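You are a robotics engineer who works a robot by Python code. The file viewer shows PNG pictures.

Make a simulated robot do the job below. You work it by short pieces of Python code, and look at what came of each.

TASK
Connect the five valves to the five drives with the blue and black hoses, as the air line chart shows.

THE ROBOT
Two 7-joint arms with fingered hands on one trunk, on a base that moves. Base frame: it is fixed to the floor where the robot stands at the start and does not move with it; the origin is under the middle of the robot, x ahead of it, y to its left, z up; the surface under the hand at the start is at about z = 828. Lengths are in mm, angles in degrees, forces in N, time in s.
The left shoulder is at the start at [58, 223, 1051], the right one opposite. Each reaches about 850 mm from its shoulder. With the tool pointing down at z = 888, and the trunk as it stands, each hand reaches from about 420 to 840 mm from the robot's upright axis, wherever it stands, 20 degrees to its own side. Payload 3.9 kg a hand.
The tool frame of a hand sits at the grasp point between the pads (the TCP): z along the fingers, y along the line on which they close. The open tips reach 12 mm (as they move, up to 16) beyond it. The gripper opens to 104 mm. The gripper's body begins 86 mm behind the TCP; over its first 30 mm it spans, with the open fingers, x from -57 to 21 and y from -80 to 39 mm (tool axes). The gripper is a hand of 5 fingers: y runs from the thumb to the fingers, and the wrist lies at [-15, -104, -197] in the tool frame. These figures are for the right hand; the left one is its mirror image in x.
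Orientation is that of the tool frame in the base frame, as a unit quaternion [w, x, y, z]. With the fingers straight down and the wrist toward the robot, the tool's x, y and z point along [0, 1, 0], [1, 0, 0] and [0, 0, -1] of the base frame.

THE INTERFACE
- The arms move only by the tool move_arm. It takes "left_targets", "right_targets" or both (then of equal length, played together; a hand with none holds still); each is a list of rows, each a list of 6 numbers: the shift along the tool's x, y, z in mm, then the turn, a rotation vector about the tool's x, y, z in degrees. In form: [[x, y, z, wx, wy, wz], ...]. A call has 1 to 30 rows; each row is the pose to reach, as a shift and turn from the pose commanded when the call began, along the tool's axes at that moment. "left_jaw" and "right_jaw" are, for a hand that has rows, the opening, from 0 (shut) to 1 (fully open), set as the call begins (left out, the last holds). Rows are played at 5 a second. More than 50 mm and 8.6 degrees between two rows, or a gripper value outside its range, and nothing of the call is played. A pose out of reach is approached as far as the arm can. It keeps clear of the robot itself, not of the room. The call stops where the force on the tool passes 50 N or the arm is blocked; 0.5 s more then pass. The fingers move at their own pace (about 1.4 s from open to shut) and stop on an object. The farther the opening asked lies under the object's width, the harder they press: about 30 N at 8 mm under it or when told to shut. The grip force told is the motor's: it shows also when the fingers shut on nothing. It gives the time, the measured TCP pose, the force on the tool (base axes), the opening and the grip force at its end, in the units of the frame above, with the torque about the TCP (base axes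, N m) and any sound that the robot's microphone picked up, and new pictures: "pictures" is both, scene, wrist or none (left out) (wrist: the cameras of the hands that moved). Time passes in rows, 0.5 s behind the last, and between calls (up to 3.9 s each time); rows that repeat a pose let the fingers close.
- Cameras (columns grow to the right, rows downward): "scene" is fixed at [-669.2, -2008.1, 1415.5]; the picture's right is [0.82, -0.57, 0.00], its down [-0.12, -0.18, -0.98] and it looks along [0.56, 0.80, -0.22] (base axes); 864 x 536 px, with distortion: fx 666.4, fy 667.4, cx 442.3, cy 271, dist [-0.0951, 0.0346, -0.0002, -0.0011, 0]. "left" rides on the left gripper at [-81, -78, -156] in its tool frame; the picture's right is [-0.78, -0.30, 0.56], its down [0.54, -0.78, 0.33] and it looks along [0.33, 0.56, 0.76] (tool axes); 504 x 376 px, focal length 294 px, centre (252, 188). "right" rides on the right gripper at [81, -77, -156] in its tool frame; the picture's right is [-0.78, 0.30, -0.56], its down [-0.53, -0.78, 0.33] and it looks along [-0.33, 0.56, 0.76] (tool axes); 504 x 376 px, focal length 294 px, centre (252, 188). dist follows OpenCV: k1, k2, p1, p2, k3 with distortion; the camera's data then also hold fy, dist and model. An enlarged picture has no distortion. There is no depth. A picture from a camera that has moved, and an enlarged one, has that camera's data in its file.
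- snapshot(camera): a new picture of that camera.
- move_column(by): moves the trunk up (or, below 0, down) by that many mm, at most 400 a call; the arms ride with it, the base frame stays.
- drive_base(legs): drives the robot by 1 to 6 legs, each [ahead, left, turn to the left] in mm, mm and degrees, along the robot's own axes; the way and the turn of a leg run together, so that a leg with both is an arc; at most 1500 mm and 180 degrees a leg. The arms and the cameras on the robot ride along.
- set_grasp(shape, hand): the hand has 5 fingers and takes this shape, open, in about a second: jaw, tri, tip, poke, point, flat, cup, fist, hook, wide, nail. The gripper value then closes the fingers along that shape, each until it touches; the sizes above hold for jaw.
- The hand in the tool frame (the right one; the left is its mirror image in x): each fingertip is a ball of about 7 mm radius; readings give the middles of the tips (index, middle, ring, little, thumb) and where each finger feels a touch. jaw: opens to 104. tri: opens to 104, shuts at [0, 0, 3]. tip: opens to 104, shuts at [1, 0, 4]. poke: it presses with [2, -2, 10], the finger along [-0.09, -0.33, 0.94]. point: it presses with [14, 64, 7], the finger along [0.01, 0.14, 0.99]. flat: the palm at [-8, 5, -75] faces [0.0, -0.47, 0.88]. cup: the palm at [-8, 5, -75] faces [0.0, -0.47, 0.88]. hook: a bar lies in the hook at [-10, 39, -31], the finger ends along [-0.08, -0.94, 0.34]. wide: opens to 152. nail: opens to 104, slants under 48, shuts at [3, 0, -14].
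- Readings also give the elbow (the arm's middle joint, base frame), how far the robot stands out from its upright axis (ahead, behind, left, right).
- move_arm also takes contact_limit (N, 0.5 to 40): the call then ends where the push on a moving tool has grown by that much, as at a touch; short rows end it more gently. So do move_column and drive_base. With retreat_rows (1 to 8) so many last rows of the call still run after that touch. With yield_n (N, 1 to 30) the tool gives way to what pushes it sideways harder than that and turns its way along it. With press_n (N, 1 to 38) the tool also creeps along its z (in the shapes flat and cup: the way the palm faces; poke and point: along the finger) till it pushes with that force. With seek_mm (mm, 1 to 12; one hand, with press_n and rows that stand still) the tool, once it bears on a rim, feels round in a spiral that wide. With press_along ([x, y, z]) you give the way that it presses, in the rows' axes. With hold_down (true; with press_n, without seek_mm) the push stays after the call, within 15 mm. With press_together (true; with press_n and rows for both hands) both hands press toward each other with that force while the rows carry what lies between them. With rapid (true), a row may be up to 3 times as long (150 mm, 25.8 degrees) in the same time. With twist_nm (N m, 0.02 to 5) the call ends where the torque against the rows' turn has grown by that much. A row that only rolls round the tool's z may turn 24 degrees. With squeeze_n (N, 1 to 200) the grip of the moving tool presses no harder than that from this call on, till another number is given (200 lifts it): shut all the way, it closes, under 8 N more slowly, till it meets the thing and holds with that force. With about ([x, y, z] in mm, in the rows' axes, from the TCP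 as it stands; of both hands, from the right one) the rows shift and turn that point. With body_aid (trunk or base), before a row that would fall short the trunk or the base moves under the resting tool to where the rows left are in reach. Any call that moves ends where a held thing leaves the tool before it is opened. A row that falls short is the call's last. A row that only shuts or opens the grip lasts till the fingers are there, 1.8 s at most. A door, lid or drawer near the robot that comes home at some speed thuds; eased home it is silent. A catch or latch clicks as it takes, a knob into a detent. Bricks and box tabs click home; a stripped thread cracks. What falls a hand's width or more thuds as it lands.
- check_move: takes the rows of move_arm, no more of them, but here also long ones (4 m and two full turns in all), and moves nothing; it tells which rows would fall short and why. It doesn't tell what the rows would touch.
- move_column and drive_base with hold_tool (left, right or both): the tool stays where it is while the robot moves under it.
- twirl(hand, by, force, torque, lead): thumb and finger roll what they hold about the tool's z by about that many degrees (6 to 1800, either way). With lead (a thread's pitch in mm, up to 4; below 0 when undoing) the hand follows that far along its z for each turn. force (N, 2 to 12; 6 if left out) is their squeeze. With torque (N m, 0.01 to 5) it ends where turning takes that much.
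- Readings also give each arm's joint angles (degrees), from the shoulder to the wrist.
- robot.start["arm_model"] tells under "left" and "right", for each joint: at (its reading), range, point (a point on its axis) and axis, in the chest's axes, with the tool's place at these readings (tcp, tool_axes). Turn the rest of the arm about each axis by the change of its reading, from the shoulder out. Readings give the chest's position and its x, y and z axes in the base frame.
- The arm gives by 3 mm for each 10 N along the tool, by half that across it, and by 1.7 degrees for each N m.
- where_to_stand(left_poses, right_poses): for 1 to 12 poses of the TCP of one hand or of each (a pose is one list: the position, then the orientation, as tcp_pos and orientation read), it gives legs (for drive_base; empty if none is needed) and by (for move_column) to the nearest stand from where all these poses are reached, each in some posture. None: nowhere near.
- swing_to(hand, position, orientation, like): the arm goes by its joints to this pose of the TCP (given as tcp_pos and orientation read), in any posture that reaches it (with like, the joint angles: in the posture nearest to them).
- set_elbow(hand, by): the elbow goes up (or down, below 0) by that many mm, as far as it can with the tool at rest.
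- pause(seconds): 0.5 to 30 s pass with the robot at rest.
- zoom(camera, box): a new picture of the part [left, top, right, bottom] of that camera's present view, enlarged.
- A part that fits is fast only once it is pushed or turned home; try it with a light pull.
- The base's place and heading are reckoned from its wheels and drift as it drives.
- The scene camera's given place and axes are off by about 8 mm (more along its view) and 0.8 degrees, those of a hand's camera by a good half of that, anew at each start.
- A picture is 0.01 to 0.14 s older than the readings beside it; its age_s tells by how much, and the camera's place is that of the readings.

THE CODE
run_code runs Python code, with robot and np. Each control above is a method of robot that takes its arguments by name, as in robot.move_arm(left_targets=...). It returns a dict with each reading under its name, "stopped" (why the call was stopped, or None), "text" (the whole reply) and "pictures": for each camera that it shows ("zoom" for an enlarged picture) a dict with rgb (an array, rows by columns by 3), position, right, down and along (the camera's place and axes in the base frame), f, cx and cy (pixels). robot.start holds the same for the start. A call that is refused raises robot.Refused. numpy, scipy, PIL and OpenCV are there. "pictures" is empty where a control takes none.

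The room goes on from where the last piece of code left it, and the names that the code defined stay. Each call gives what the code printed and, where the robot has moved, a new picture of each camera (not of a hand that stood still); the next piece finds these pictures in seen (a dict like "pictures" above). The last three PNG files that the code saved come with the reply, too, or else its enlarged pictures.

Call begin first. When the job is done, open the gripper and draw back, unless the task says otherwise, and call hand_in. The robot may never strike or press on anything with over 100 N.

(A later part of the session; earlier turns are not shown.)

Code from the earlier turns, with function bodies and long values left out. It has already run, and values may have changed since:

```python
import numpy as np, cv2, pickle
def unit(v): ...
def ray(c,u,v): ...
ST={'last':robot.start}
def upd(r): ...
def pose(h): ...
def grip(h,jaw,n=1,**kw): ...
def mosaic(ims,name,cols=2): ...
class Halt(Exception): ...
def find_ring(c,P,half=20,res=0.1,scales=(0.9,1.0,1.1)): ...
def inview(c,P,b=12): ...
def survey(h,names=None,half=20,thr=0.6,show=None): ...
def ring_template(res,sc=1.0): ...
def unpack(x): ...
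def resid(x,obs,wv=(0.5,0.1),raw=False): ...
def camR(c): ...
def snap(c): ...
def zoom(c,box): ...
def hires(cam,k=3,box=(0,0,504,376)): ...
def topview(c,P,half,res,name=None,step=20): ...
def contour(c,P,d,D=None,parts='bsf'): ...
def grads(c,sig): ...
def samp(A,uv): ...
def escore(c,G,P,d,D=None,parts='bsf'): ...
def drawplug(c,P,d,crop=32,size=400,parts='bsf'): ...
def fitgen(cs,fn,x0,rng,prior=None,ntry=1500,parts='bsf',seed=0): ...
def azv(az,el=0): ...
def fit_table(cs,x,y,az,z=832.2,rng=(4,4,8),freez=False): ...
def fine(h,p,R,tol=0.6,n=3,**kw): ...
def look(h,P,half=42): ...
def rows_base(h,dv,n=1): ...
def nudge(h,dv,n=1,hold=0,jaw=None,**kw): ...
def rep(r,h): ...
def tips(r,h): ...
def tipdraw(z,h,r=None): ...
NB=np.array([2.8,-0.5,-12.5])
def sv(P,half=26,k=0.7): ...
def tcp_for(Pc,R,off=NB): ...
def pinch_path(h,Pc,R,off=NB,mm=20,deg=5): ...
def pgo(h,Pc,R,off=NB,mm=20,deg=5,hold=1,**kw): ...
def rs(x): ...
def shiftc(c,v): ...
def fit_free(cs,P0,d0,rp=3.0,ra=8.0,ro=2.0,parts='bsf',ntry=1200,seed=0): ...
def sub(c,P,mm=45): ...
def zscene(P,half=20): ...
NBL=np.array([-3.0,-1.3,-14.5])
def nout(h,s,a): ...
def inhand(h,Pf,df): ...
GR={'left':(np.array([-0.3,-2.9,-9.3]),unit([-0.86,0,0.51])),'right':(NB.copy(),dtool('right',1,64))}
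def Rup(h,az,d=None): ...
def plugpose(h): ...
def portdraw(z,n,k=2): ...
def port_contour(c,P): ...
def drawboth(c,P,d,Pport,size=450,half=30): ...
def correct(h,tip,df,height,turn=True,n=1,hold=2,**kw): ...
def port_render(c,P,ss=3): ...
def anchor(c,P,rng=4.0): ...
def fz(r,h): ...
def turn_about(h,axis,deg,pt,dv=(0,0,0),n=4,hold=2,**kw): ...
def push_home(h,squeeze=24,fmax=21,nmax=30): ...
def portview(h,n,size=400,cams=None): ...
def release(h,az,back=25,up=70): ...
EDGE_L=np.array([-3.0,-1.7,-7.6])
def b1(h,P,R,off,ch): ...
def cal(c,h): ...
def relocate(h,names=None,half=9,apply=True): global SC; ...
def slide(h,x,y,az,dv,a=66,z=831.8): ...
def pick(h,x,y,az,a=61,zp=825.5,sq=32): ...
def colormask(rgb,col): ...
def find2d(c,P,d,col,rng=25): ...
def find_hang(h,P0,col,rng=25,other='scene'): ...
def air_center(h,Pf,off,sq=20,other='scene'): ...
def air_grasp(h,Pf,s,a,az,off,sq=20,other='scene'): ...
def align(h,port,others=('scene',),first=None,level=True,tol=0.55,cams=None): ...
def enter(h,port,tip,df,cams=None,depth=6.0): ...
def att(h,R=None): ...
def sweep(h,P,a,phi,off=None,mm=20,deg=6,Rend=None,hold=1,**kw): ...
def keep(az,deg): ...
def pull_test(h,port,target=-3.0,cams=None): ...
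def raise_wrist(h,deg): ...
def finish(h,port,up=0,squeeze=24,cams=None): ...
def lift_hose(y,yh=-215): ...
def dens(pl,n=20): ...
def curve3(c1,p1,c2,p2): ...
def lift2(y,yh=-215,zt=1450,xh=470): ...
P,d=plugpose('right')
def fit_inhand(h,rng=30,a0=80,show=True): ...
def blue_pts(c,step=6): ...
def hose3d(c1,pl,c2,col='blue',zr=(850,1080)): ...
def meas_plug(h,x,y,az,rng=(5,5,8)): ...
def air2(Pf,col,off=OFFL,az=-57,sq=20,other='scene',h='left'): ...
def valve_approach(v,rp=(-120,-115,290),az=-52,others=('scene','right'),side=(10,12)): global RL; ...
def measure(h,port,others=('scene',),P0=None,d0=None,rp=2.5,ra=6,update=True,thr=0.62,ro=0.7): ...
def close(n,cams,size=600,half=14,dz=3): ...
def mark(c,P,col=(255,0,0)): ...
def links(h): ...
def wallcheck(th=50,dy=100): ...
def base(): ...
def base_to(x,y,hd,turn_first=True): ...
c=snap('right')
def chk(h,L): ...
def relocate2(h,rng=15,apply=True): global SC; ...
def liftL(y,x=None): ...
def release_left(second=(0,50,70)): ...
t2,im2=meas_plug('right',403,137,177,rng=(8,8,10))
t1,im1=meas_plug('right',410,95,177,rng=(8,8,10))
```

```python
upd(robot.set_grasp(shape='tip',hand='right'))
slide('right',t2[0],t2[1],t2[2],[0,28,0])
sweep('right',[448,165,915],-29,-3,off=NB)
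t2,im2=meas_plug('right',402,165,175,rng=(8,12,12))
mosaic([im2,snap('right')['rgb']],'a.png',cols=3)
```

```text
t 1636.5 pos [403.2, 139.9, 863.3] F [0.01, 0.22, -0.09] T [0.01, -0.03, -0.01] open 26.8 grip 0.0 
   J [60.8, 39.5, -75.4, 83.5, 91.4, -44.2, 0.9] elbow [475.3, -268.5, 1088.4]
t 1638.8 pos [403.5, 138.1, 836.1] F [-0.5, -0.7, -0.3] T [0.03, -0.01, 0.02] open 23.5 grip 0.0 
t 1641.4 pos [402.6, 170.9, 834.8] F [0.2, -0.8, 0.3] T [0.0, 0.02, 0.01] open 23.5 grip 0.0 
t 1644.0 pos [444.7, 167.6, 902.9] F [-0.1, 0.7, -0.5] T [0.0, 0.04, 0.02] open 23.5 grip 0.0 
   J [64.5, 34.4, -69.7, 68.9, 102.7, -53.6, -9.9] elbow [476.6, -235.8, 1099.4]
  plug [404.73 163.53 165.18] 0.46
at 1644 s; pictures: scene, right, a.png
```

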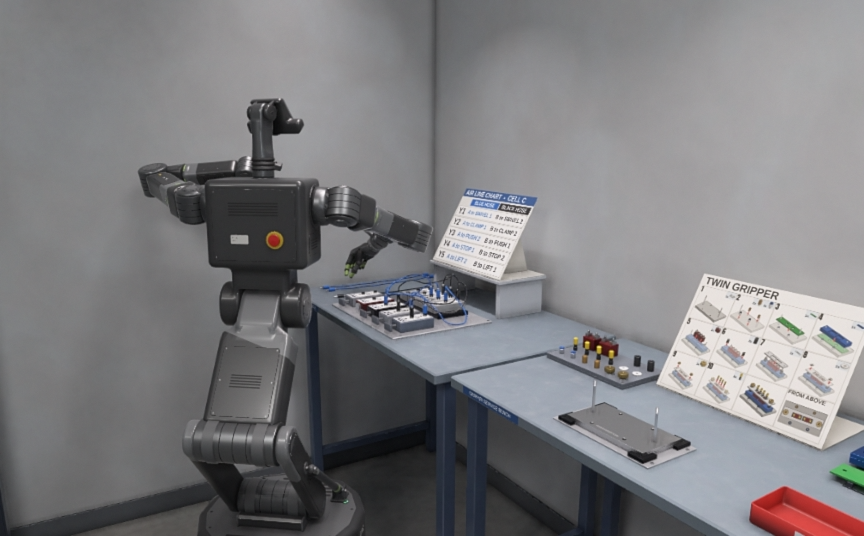

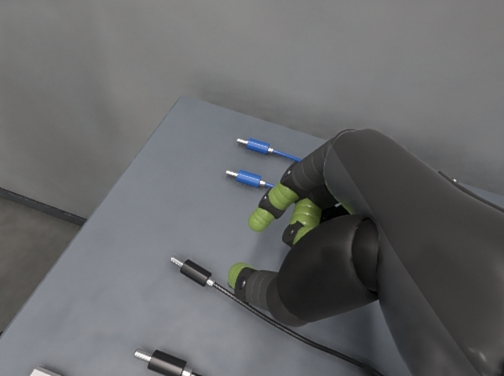

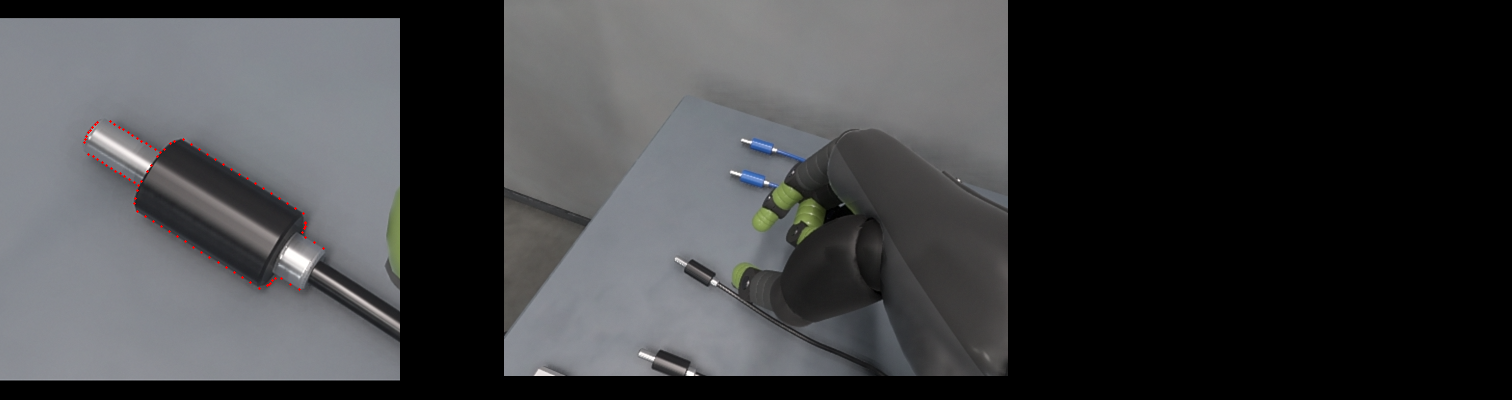

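```python
pick('right',t2[0],t2[1],t2[2],sq=14)
```

```text
t 1646.6 pos [444.0, 153.8, 860.9] F [0.02, 0.03, -0.02] T [0.01, -0.01, -0.03] open 27.2 grip 0.0 
   J [60.5, 39.2, -74.6, 76.5, 95.1, -40.2, 4.6] elbow [477.7, -266.8, 1085.7]
  plug [404.29 163.37 165.26] 0.46
t 1652.4 pos [401.9, 165.3, 814.4] F [-0.1, -0.3, 0.9] T [-0.05, -0.02, -0.03] open 24.9 grip 0.1 ["stopped in row 14 (right hand): the force on the tool changed by as much as was asked; the commanded pose now lies on the row's line, as far along as the tool got"]
   tips [2.8, 20.2, -14.7] [1.7, -19.8, -14.6] touch [None, None, None, None, [-2.0, -23.0, -7.7]]
  height over plan 1.2
t 1655.6 pos [401.5, 165.2, 813.9] F [0.05, -0.62, 3.37] T [0.02, -0.01, -0.02] open 7.2 grip 5.2 
   tips [3.8, 8.9, -14.4] [2.8, -12.9, -15.4] touch [[2.5, 4.8, -13.4], None, None, None, [1.6, -8.1, -13.6]]
t 1659.0 pos [401.8, 167.1, 828.1] F [0.08, 0.1, -0.36] T [-0.01, 0.01, 0.01] open 6.6 grip 6.5 
   tips [3.3, 9.4, -14.0] [1.9, -13.8, -15.1] touch [[3.9, 3.9, -11.8], None, None, None, [3.1, -7.6, -13.7]]
at 1659 s; pictures: scene, right, a.png
```

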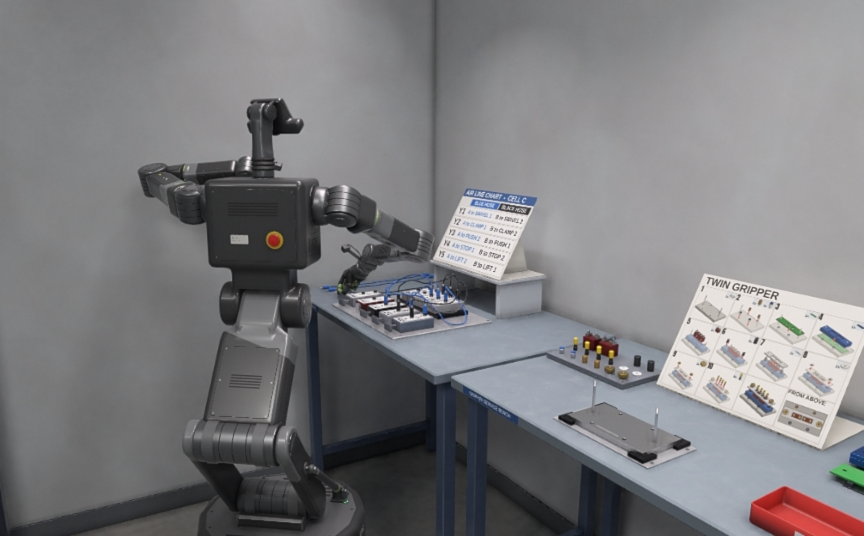

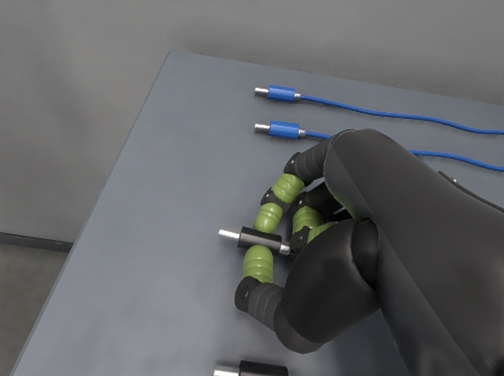

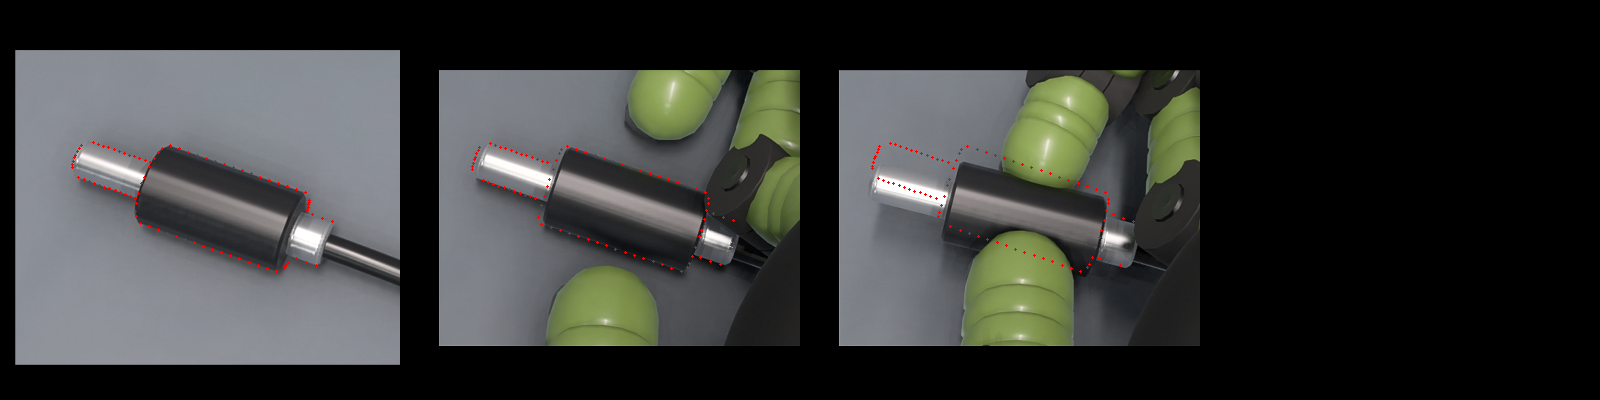

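```python
def firm(h='right',steps=(17,20,24,28,32)):
    for f in steps:
        r=grip(h,0,n=2,squeeze_n=f); print(f,r[h+'_opening'],r[h+'_grip_force'],end=' | ')
        if r[h+'_opening']<2.5: raise Halt('lost')
    tips(r,h)
firm()
liftL(165)
print(ST['last']['right_opening'])
```

```text
17 6.1 7.3 | 20 6.1 9.3 | 24 5.6 10.3 | 28 5.5 12.6 | 32 5.6 13.1 |    tips [3.4, 8.6, -13.9] [2.4, -13.0, -15.1] touch [[4.2, 4.1, -13.9], None, None, None, [3.0, -8.1, -14.2]]
t 1663.5 pos [427.7, 163.0, 917.8] F [0.8, -0.4, 1.0] T [0.04, 0.01, -0.01] open 5.5 grip 13.9 
   J [71.1, 34.4, -76.5, 77.8, 93.4, -55.5, -18.6] elbow [480.9, -227.6, 1125.8]
t 1666.0 pos [480.9, 165.1, 1024.6] F [0.0, -0.3, 0.3] T [-0.01, 0.0, 0.0] open 5.5 grip 13.0 
   J [76.3, 48.6, -77.7, 102.5, 68.6, -38.6, -43.9] elbow [502.7, -298.6, 1162.1]
t 1669.7 pos [501.6, 164.3, 1217.9] F [0.6, 0.0, 0.3] T [0.02, 0.01, 0.0] open 5.5 grip 13.7 
   J [90.9, 49.0, -66.4, 92.6, 102.7, -51.7, -79.5] elbow [507.5, -302.4, 1221.9]
t 1675.2 pos [305.8, 200.2, 1447.6] F [-0.3, 1.2, -0.5] T [0.01, 0.04, 0.04] open 5.6 grip 13.2 
   J [117.3, 25.1, -61.8, 83.4, 102.0, -63.4, -60.3] elbow [450.9, -196.6, 1358.1]
5.6
at 1675 s; pictures: scene, right
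```

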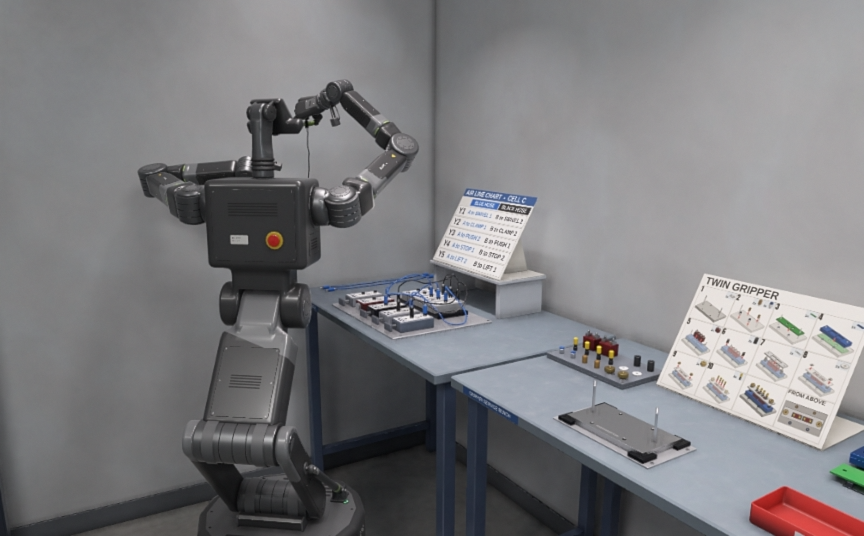

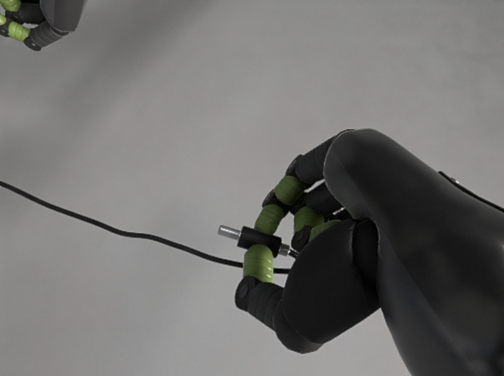

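```python
base_to(2,-237,0,turn_first=False)
sweep('left',[455,-85,1100],-20,118,off=EDGE_L)
relocate2('left')
pr=pose('right')[0]; print(pr)
Pf,df,ims,scs,_=find_hang('left',pr+[40,0,-381],'black',rng=22)
mosaic(list(ims)+[snap('left')['rgb']],'a.png',cols=3)
```

```text
base [-2.1, -236.2, 0.3] None L elbow [227.6, 226.8, 1272.8] chest [-24.7, -235.6, 1215.8] []
t 1681.2 pos [457.7, -83.3, 1094.2] F [-0.7, -0.1, -0.4] T [0.0, 0.02, 0.01] open 30.2 grip 0.1 
   J [100.3, 50.0, -88.3, 126.1, 59.1, -86.1, 111.2] elbow [231.6, 228.3, 1252.4]
  seen [('A1', [-0.3, -1.8]), ('B1', [-0.4, -1.9]), ('A2', [-0.5, -1.7]), ('B2', [-0.5, -1.9]), ('SWIVEL1', [0.1, -1.2])]
relocate n 5 shift [-0.32 -1.7   0.  ] turn -0.20 res 0.34
[ 483.1 -210.8 1446.1]
  coarse [ 533.04 -224.32 1043.57] [7.2 7.2] 0.26 0.01
  fine [ 531.64 -222.42 1041.03] [ 0.19 -0.03 -0.98] 0.42 [0.26, 0.0]
at 1695 s; pictures: scene, right, left, a.png
```

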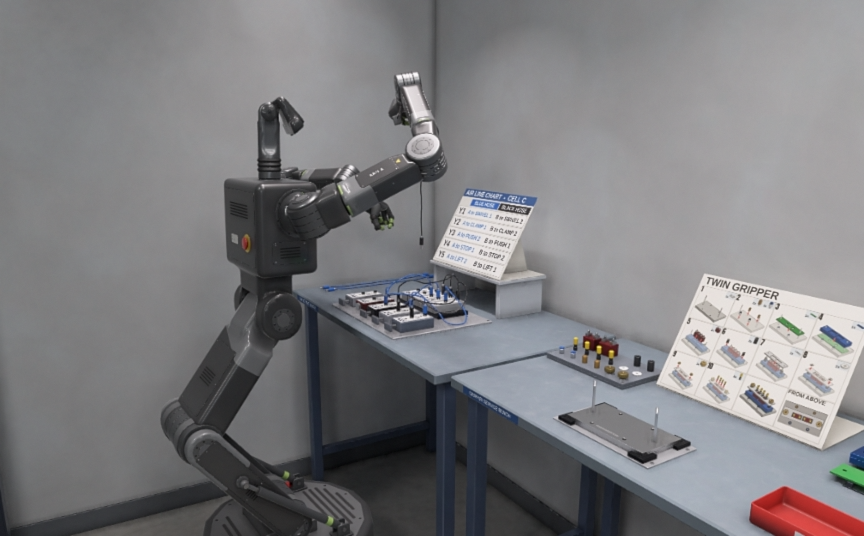

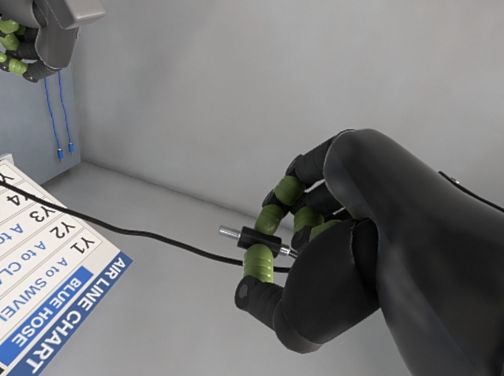

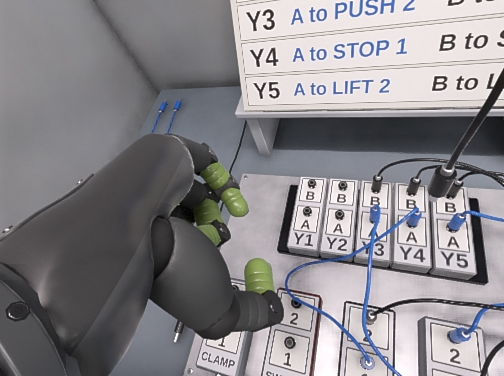

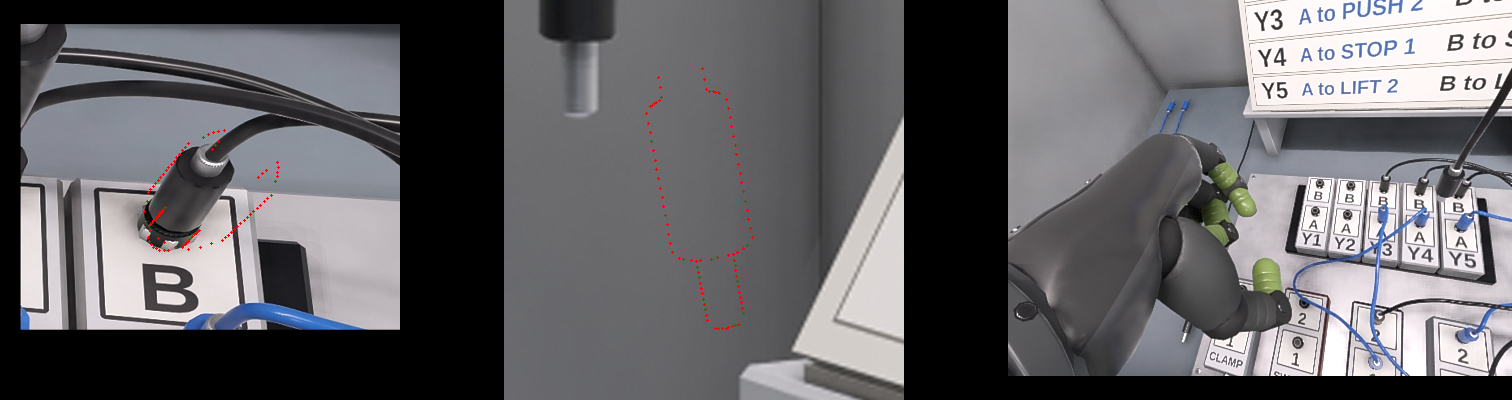

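```python
c=snap('left'); d=ray(c,(443,183)); print(d)
```

```text
Traceback (most recent call last):
  File "code226", line 1, in <module>
    c=snap('left'); d=ray(c,(443,183)); print(d)
                      ~~~^^^^^^^^^^^^^
TypeError: ray() missing 1 required positional argument: 'v'
at 1695 s; pictures: none, as the robot has not moved
```

```python
d=ray(c,443,183); print(d)
if isinstance(d,tuple): d=d[-1]
P0=c['position']+d*(1075-c['position'][2])/d[2]; print(P0)
Pf,df,ims,scs,_=find_hang('left',P0,'black',rng=10)
mosaic(list(ims),'a.png',cols=3)
```

```text
(array([ 396.52, -142.04, 1272.6 ]), array([ 0.5 , -0.25, -0.83]))
[ 515.33 -202.22 1075.  ]
  coarse [ 518.56 -202.78 1070.81] [0.2 0.2] 0.57 0.74
  fine [ 518.69 -202.66 1070.65] [-0.02 -0.01 -1.  ] 0.27 [0.58, 0.38]
at 1695 s; pictures: a.png
```

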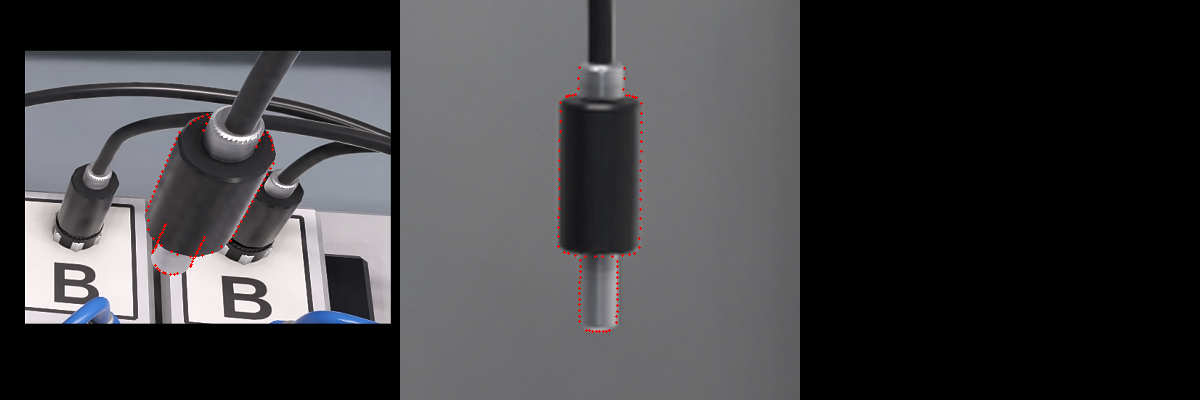

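```python
air2(Pf,'black')
```

```text
t 1696.3 pos [492.5, -167.5, 1064.4] F [0.8, -0.8, -0.8] T [-0.01, -0.02, 0.03] open 30.2 grip 0.0 
   J [95.9, 31.3, -89.9, 114.1, 53.9, -91.1, 121.3] elbow [298.1, 140.9, 1240.4]
  coarse [ 517.97 -203.39 1070.07] [0.2 0.2] 0.58 0.76
  fine [ 518.3  -203.16 1070.22] [ 0.    0.02 -1.  ] -0.26 [0.42, 0.36]
t 1698.5 pos [521.3, -202.3, 1064.7] F [0.13, -0.51, 0.14] T [-0.02, 0.01, -0.01] open 30.2 grip 0.0 
   J [95.2, 24.1, -89.7, 105.0, 52.6, -90.1, 119.7] elbow [313.2, 103.1, 1237.7]
  coarse [ 517.68 -204.29 1070.64] [0.3 0.3] 0.61 0.55
  fine [ 517.67 -204.22 1070.39] [-0.    0.01 -1.  ] -0.24 [0.46, 0.36]
  coarse [ 517.6  -204.51 1070.65] [0.3 0.3] 0.52 0.54
  fine [ 517.59 -204.38 1070.4 ] [-0.    0.01 -1.  ] -0.32 [0.46, 0.34]
  dv [-1.83 -1.49 -1.69]
  coarse [ 517.67 -204.05 1070.57] [0.1 0.1] 0.51 0.56
  fine [ 518.12 -203.65 1070.32] [-0.01  0.01 -1.  ] -0.26 [0.44, 0.37]
  coarse [ 518.05 -203.95 1070.59] [0.3 0.3] 0.51 0.55
  fine [ 518.22 -203.66 1070.29] [-0.01  0.01 -1.  ] -0.42 [0.44, 0.35]
  dv [-1.28  0.06  1.02]
t 1709.9 pos [521.2, -203.2, 1061.9] F [-0.14, 0.05, -0.14] T [-0.01, 0.01, 0.01] open 4.7 grip 20.4 
   tips [-3.0, 9.2, -13.0] [-2.9, -13.0, -14.7] touch [[-1.8, 3.9, -10.5], None, None, None, [-2.0, -8.0, -9.6]]
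   [ 520.14 -204.19 1070.55] [-0.    0.07 -1.  ] -0.47 [0.38, 0.31]
   in tool [-3.18 -1.38 -8.05] [0.39 0.03 0.92] a=23.3
at 1710 s; pictures: scene, left, a.png
```

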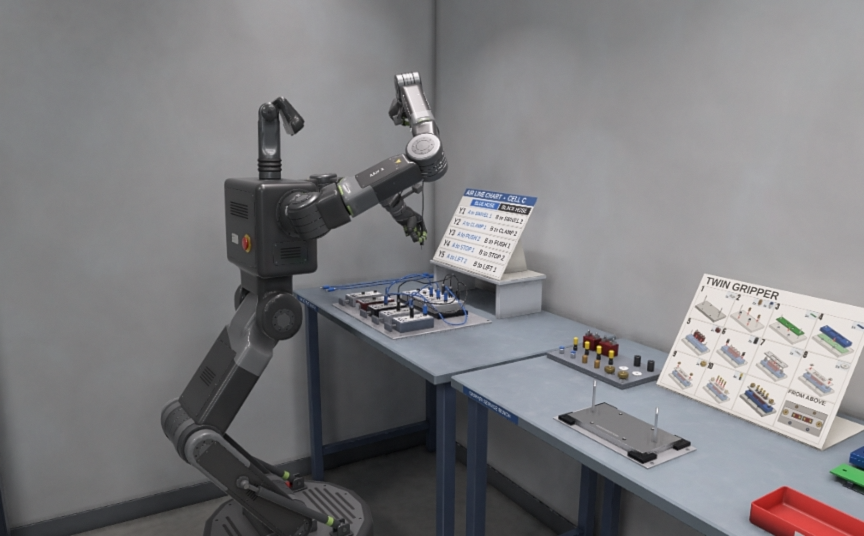

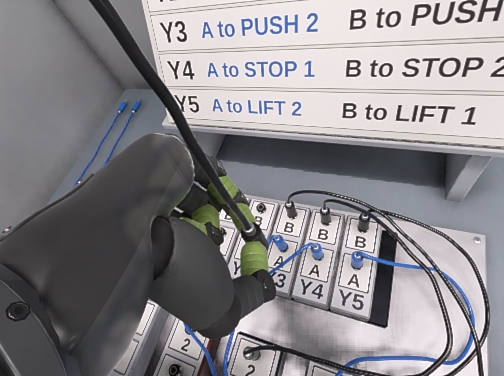

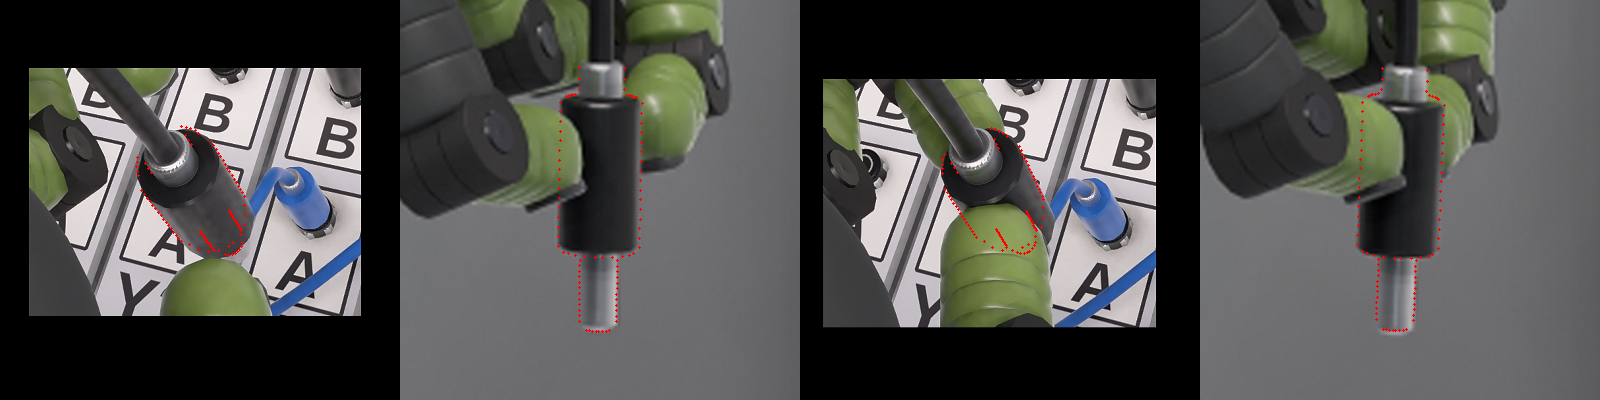

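```python
v='B2'
sweep('right',[460,-265,1320],61,20)
GR['left']=(GR['left'][0],unit([0.38,0,0.92]))
m=valve_approach(v,rp=(-150,-115,275))
```

```text
t 1712.5 pos [471.6, -256.6, 1317.5] F [1.5, 0.2, 0.3] T [0.0, 0.0, 0.0] open 4.6 grip 13.5 
   J [102.7, 41.2, -63.5, 108.5, 94.8, -53.2, -55.6] elbow [267.2, -660.0, 1274.6]
t 1714.8 pos [631.4, -85.4, 1020.1] F [0.2, 0.0, -0.2] T [-0.02, 0.0, 0.02] open 4.7 grip 20.0 
   J [91.5, 33.3, -93.4, 87.1, 50.5, -70.5, 107.1] elbow [296.4, 151.9, 1216.0]
t 1717.1 pos [490.6, -242.7, 1200.8] F [0.3, -0.3, 0.8] T [0.0, -0.01, -0.03] open 4.8 grip 13.4 
   J [92.2, 42.3, -72.0, 117.3, 71.7, -43.9, -42.2] elbow [269.7, -666.5, 1223.5]
t 1720.1 pos [640.9, -111.7, 960.1] F [0.5, -0.7, -0.2] T [-0.02, 0.01, -0.02] open 4.7 grip 20.3 
   J [85.1, 27.7, -95.3, 81.3, 44.4, -66.9, 111.8] elbow [307.0, 123.0, 1187.1]
t 1721.4 pos [494.3, -241.3, 1153.1] F [0.2, -0.2, -0.4] T [0.01, -0.02, -0.01] open 4.8 grip 13.0 
   J [85.3, 42.7, -74.4, 119.0, 62.0, -40.6, -39.6] elbow [268.5, -666.7, 1196.4]
t 1724.7 pos [639.0, -118.3, 905.8] F [0.1, -0.8, -0.7] T [0.01, 0.03, -0.02] open 4.7 grip 19.9 
   J [80.3, 25.6, -97.4, 77.8, 40.0, -62.5, 114.6] elbow [309.0, 111.5, 1158.4]
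t 1726.1 pos [629.0, -132.2, 904.5] F [0.17, -0.05, 0.32] T [-0.03, 0.0, 0.0] open 4.7 grip 19.7 
   J [79.9, 24.5, -97.4, 79.8, 38.2, -65.4, 117.2] elbow [310.8, 107.3, 1155.3]
  meas tip [-2.57 -4.05  8.83] dir [-0.1  -0.09 -0.99] off 0.20 [0.4, 0.24, 0.25] anch [(0.36, array([0., 0., 0.])), (-0.9, array([0.1, 0.2, 0.7])), (0.75, array([0.2, 1.1, 1.1]))] | tool [-3.69 -2.07 -6.52] a=21.7
at 1726 s; pictures: scene, right, left, b.png, a.png
```

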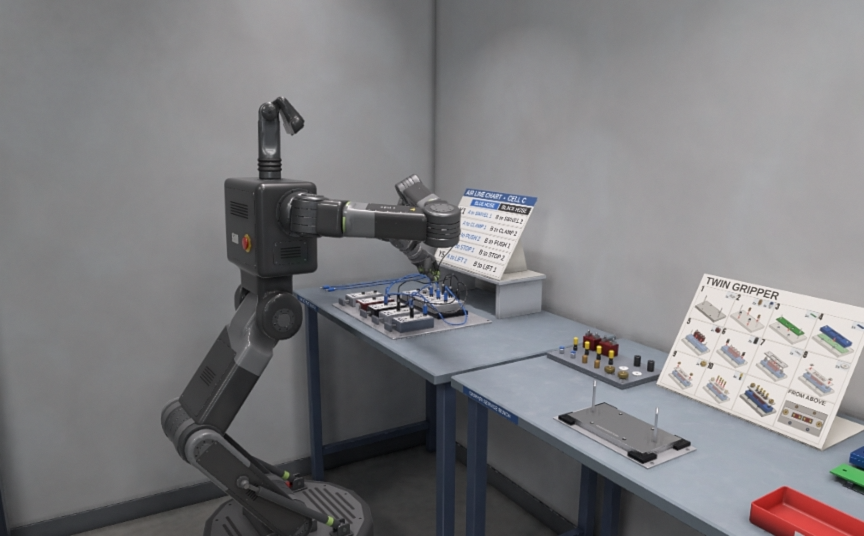

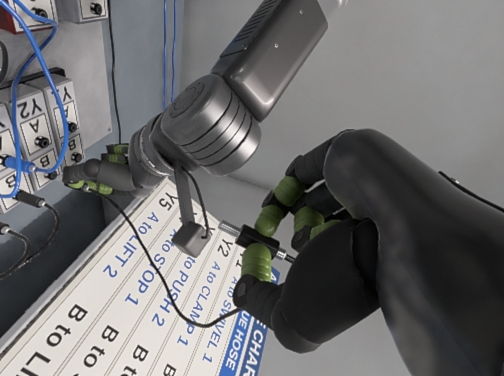

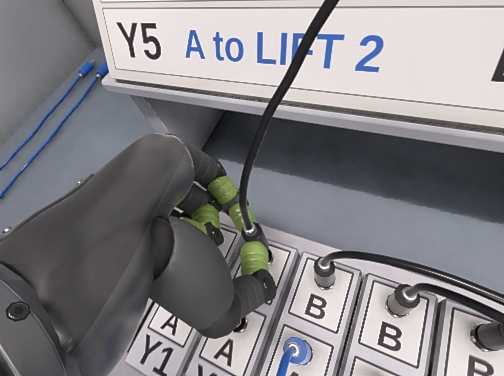

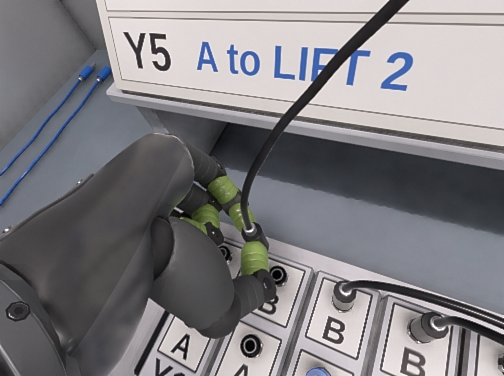

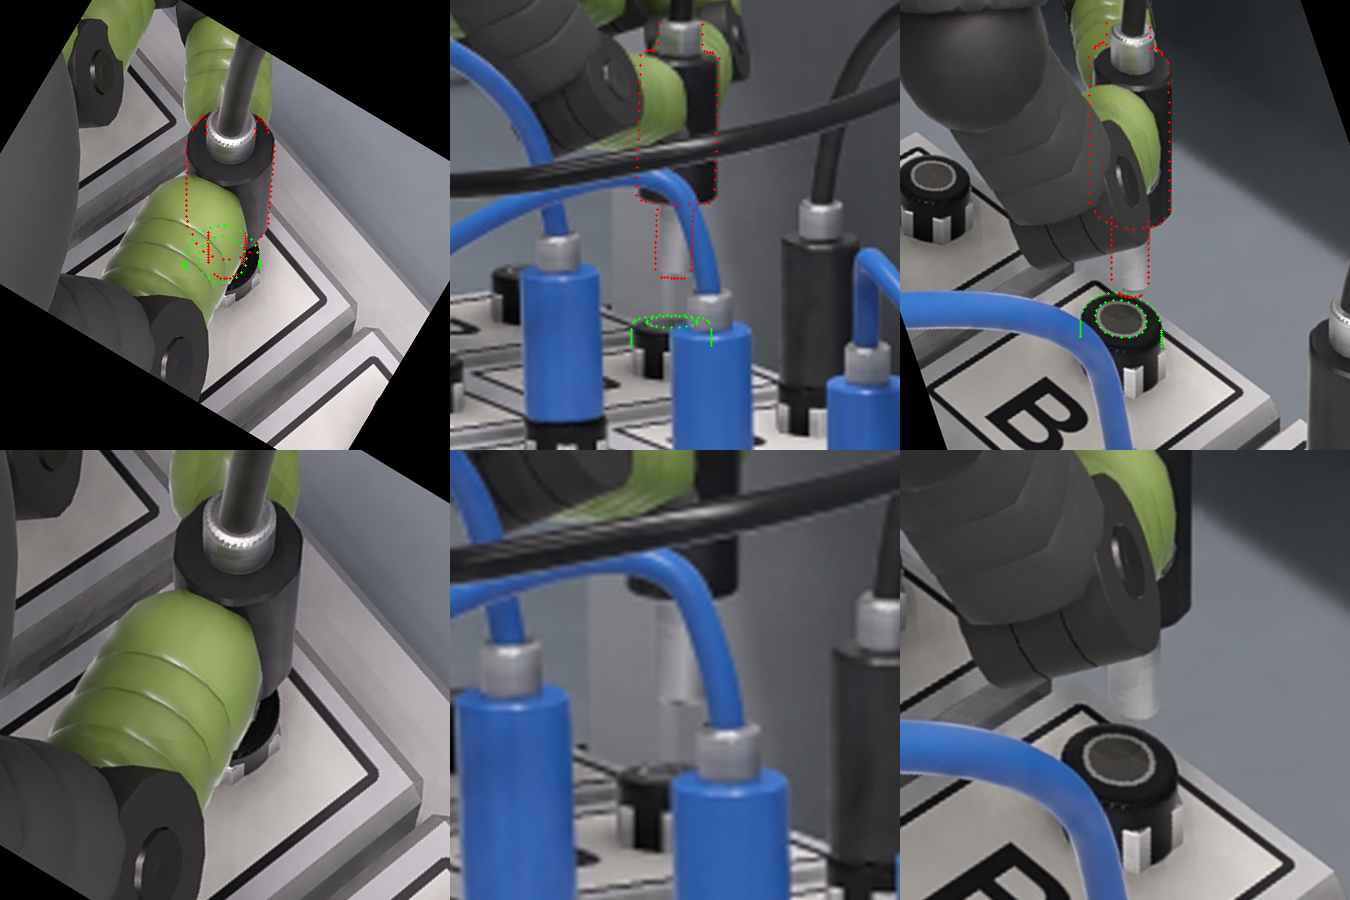

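```python
r=correct('left',m[0]*[.9,.9,1],unit(m[1]*[.65,.65,1]),3.0,turn=True,n=2,contact_limit=4); rep(r,'left')
m=measure('left',v,others=('scene','right'))
mosaic(list(m[2])+close(v,('left','scene','right'),size=560),'a.png',cols=3)
```

```text
t 1727.3 pos [629.3, -130.8, 897.9] F [-0.12, -0.12, 0.25] T [-0.05, -0.03, 0.02] open 4.7 grip 20.3 
  meas tip [0.87 0.84 2.64] dir [ 0.02  0.03 -1.  ] off -0.19 [0.36, 0.38, 0.34] anch [(-0.77, array([0.9, 1.6, 0.7])), (-0.89, array([0.1, 0.2, 0.7])), (0.76, array([0.3, 1.2, 1.3]))] | tool [-3.21  0.59 -8.1 ] a=22.5
at 1727 s; pictures: scene, left, a.png
```

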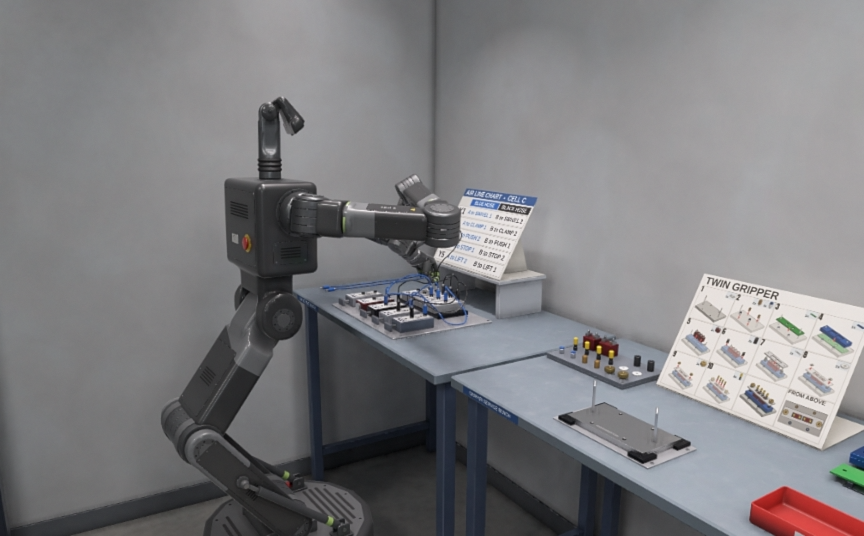

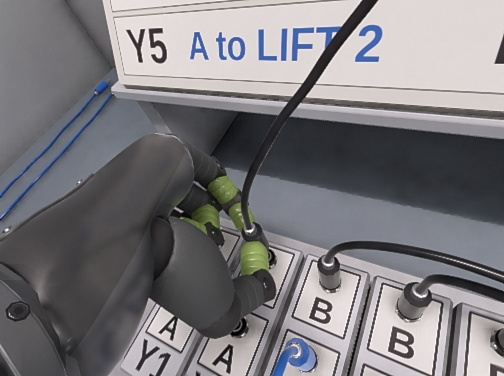

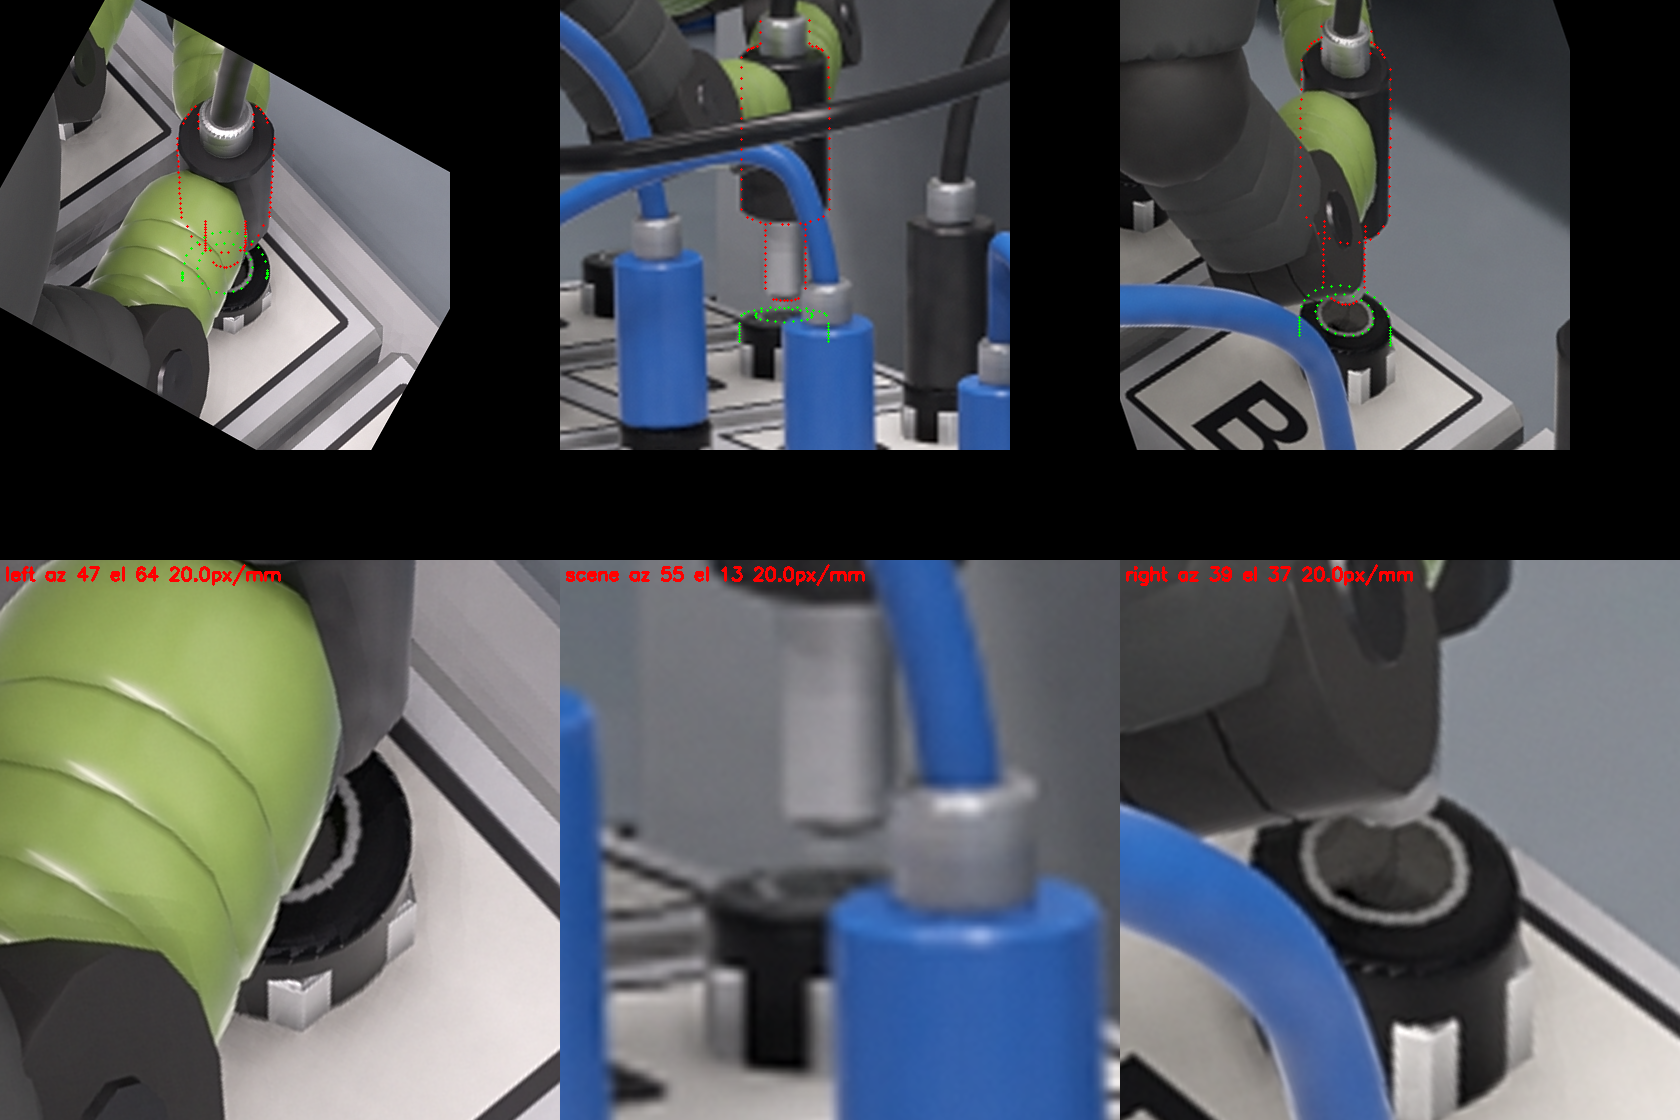

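```python
r=nudge('left',[-0.95,-0.9,-1.0],n=2,hold=2,contact_limit=3); rep(r,'left')
mosaic(close(v,('left','scene','right'),size=560),'b.png',cols=3)
```

```text
t 1728.3 pos [628.3, -130.8, 898.4] F [-0.12, -0.28, -0.67] T [-0.01, 0.01, -0.02] open 4.7 grip 20.2
at 1728 s; pictures: scene, b.png
```

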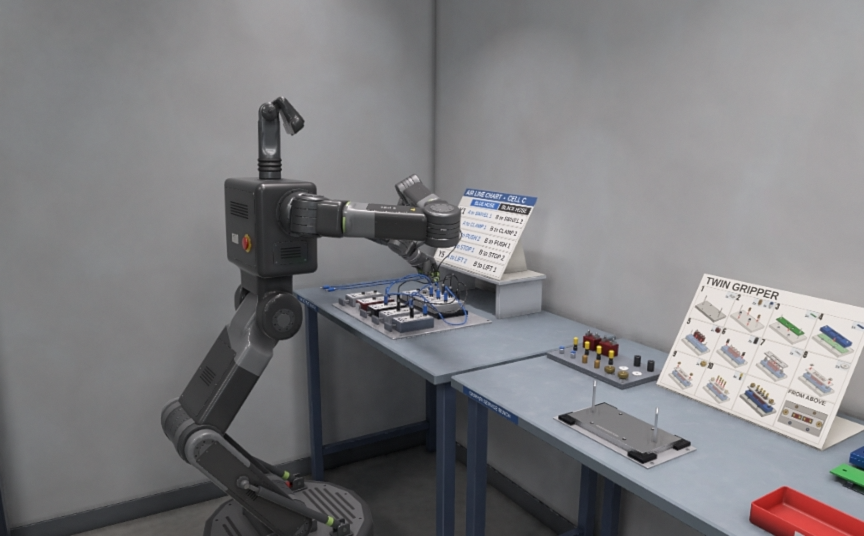

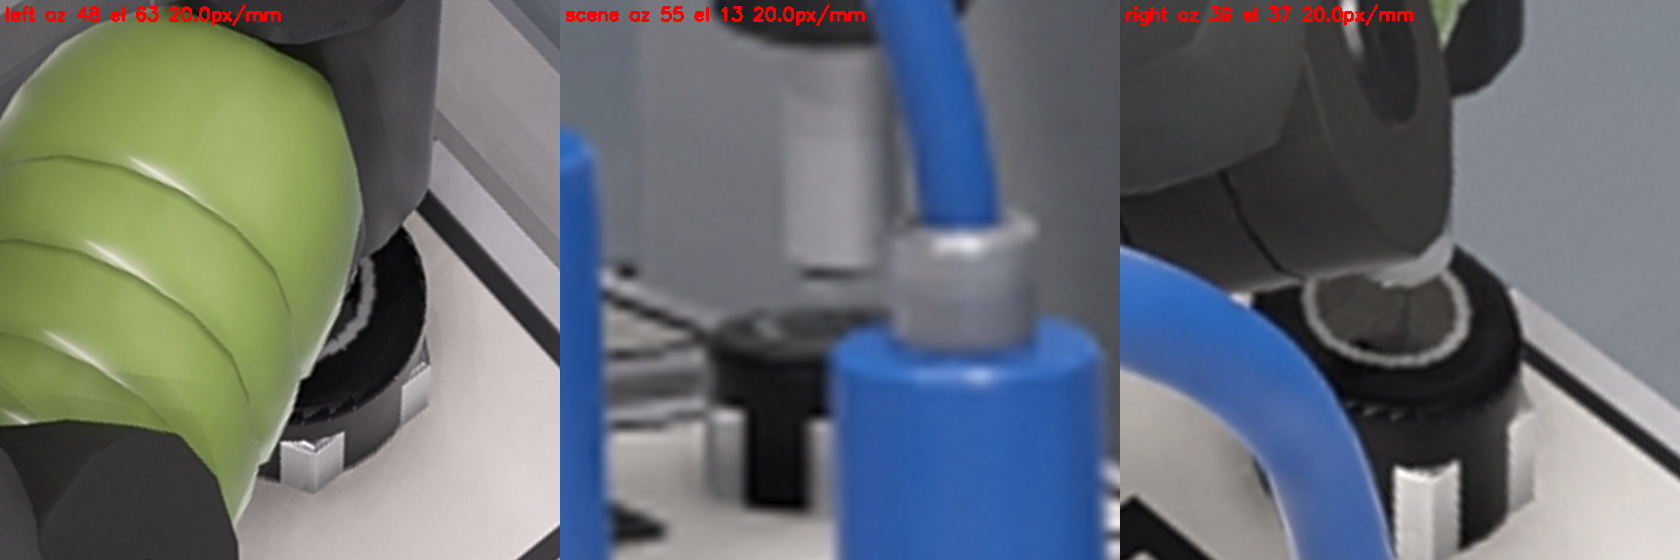

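```python
r=enter('left',v,np.array([-0.2,-0.5,3.2]),unit([0.01,0.01,-1]),cams=('scene','right'))
mosaic(close(v,('left','scene','right'),size=560,half=18,dz=6),'b.png',cols=3)
```

```text
enter -1.2:0.2,0.0,0.1 | 0.8:-0.1,-0.3,0.0 | 2.8:-0.9,0.2,1.2 | 4.8:1.2,1.1,3.4 | 6.0:-0.4,0.0,4.0
   tips [-3.0, 9.2, -13.0] [-3.4, -12.9, -13.5] touch [[-2.7, 4.1, -8.8], None, None, None, [-3.1, -8.0, -10.3]]
at 1732 s; pictures: scene, left, b.png
```

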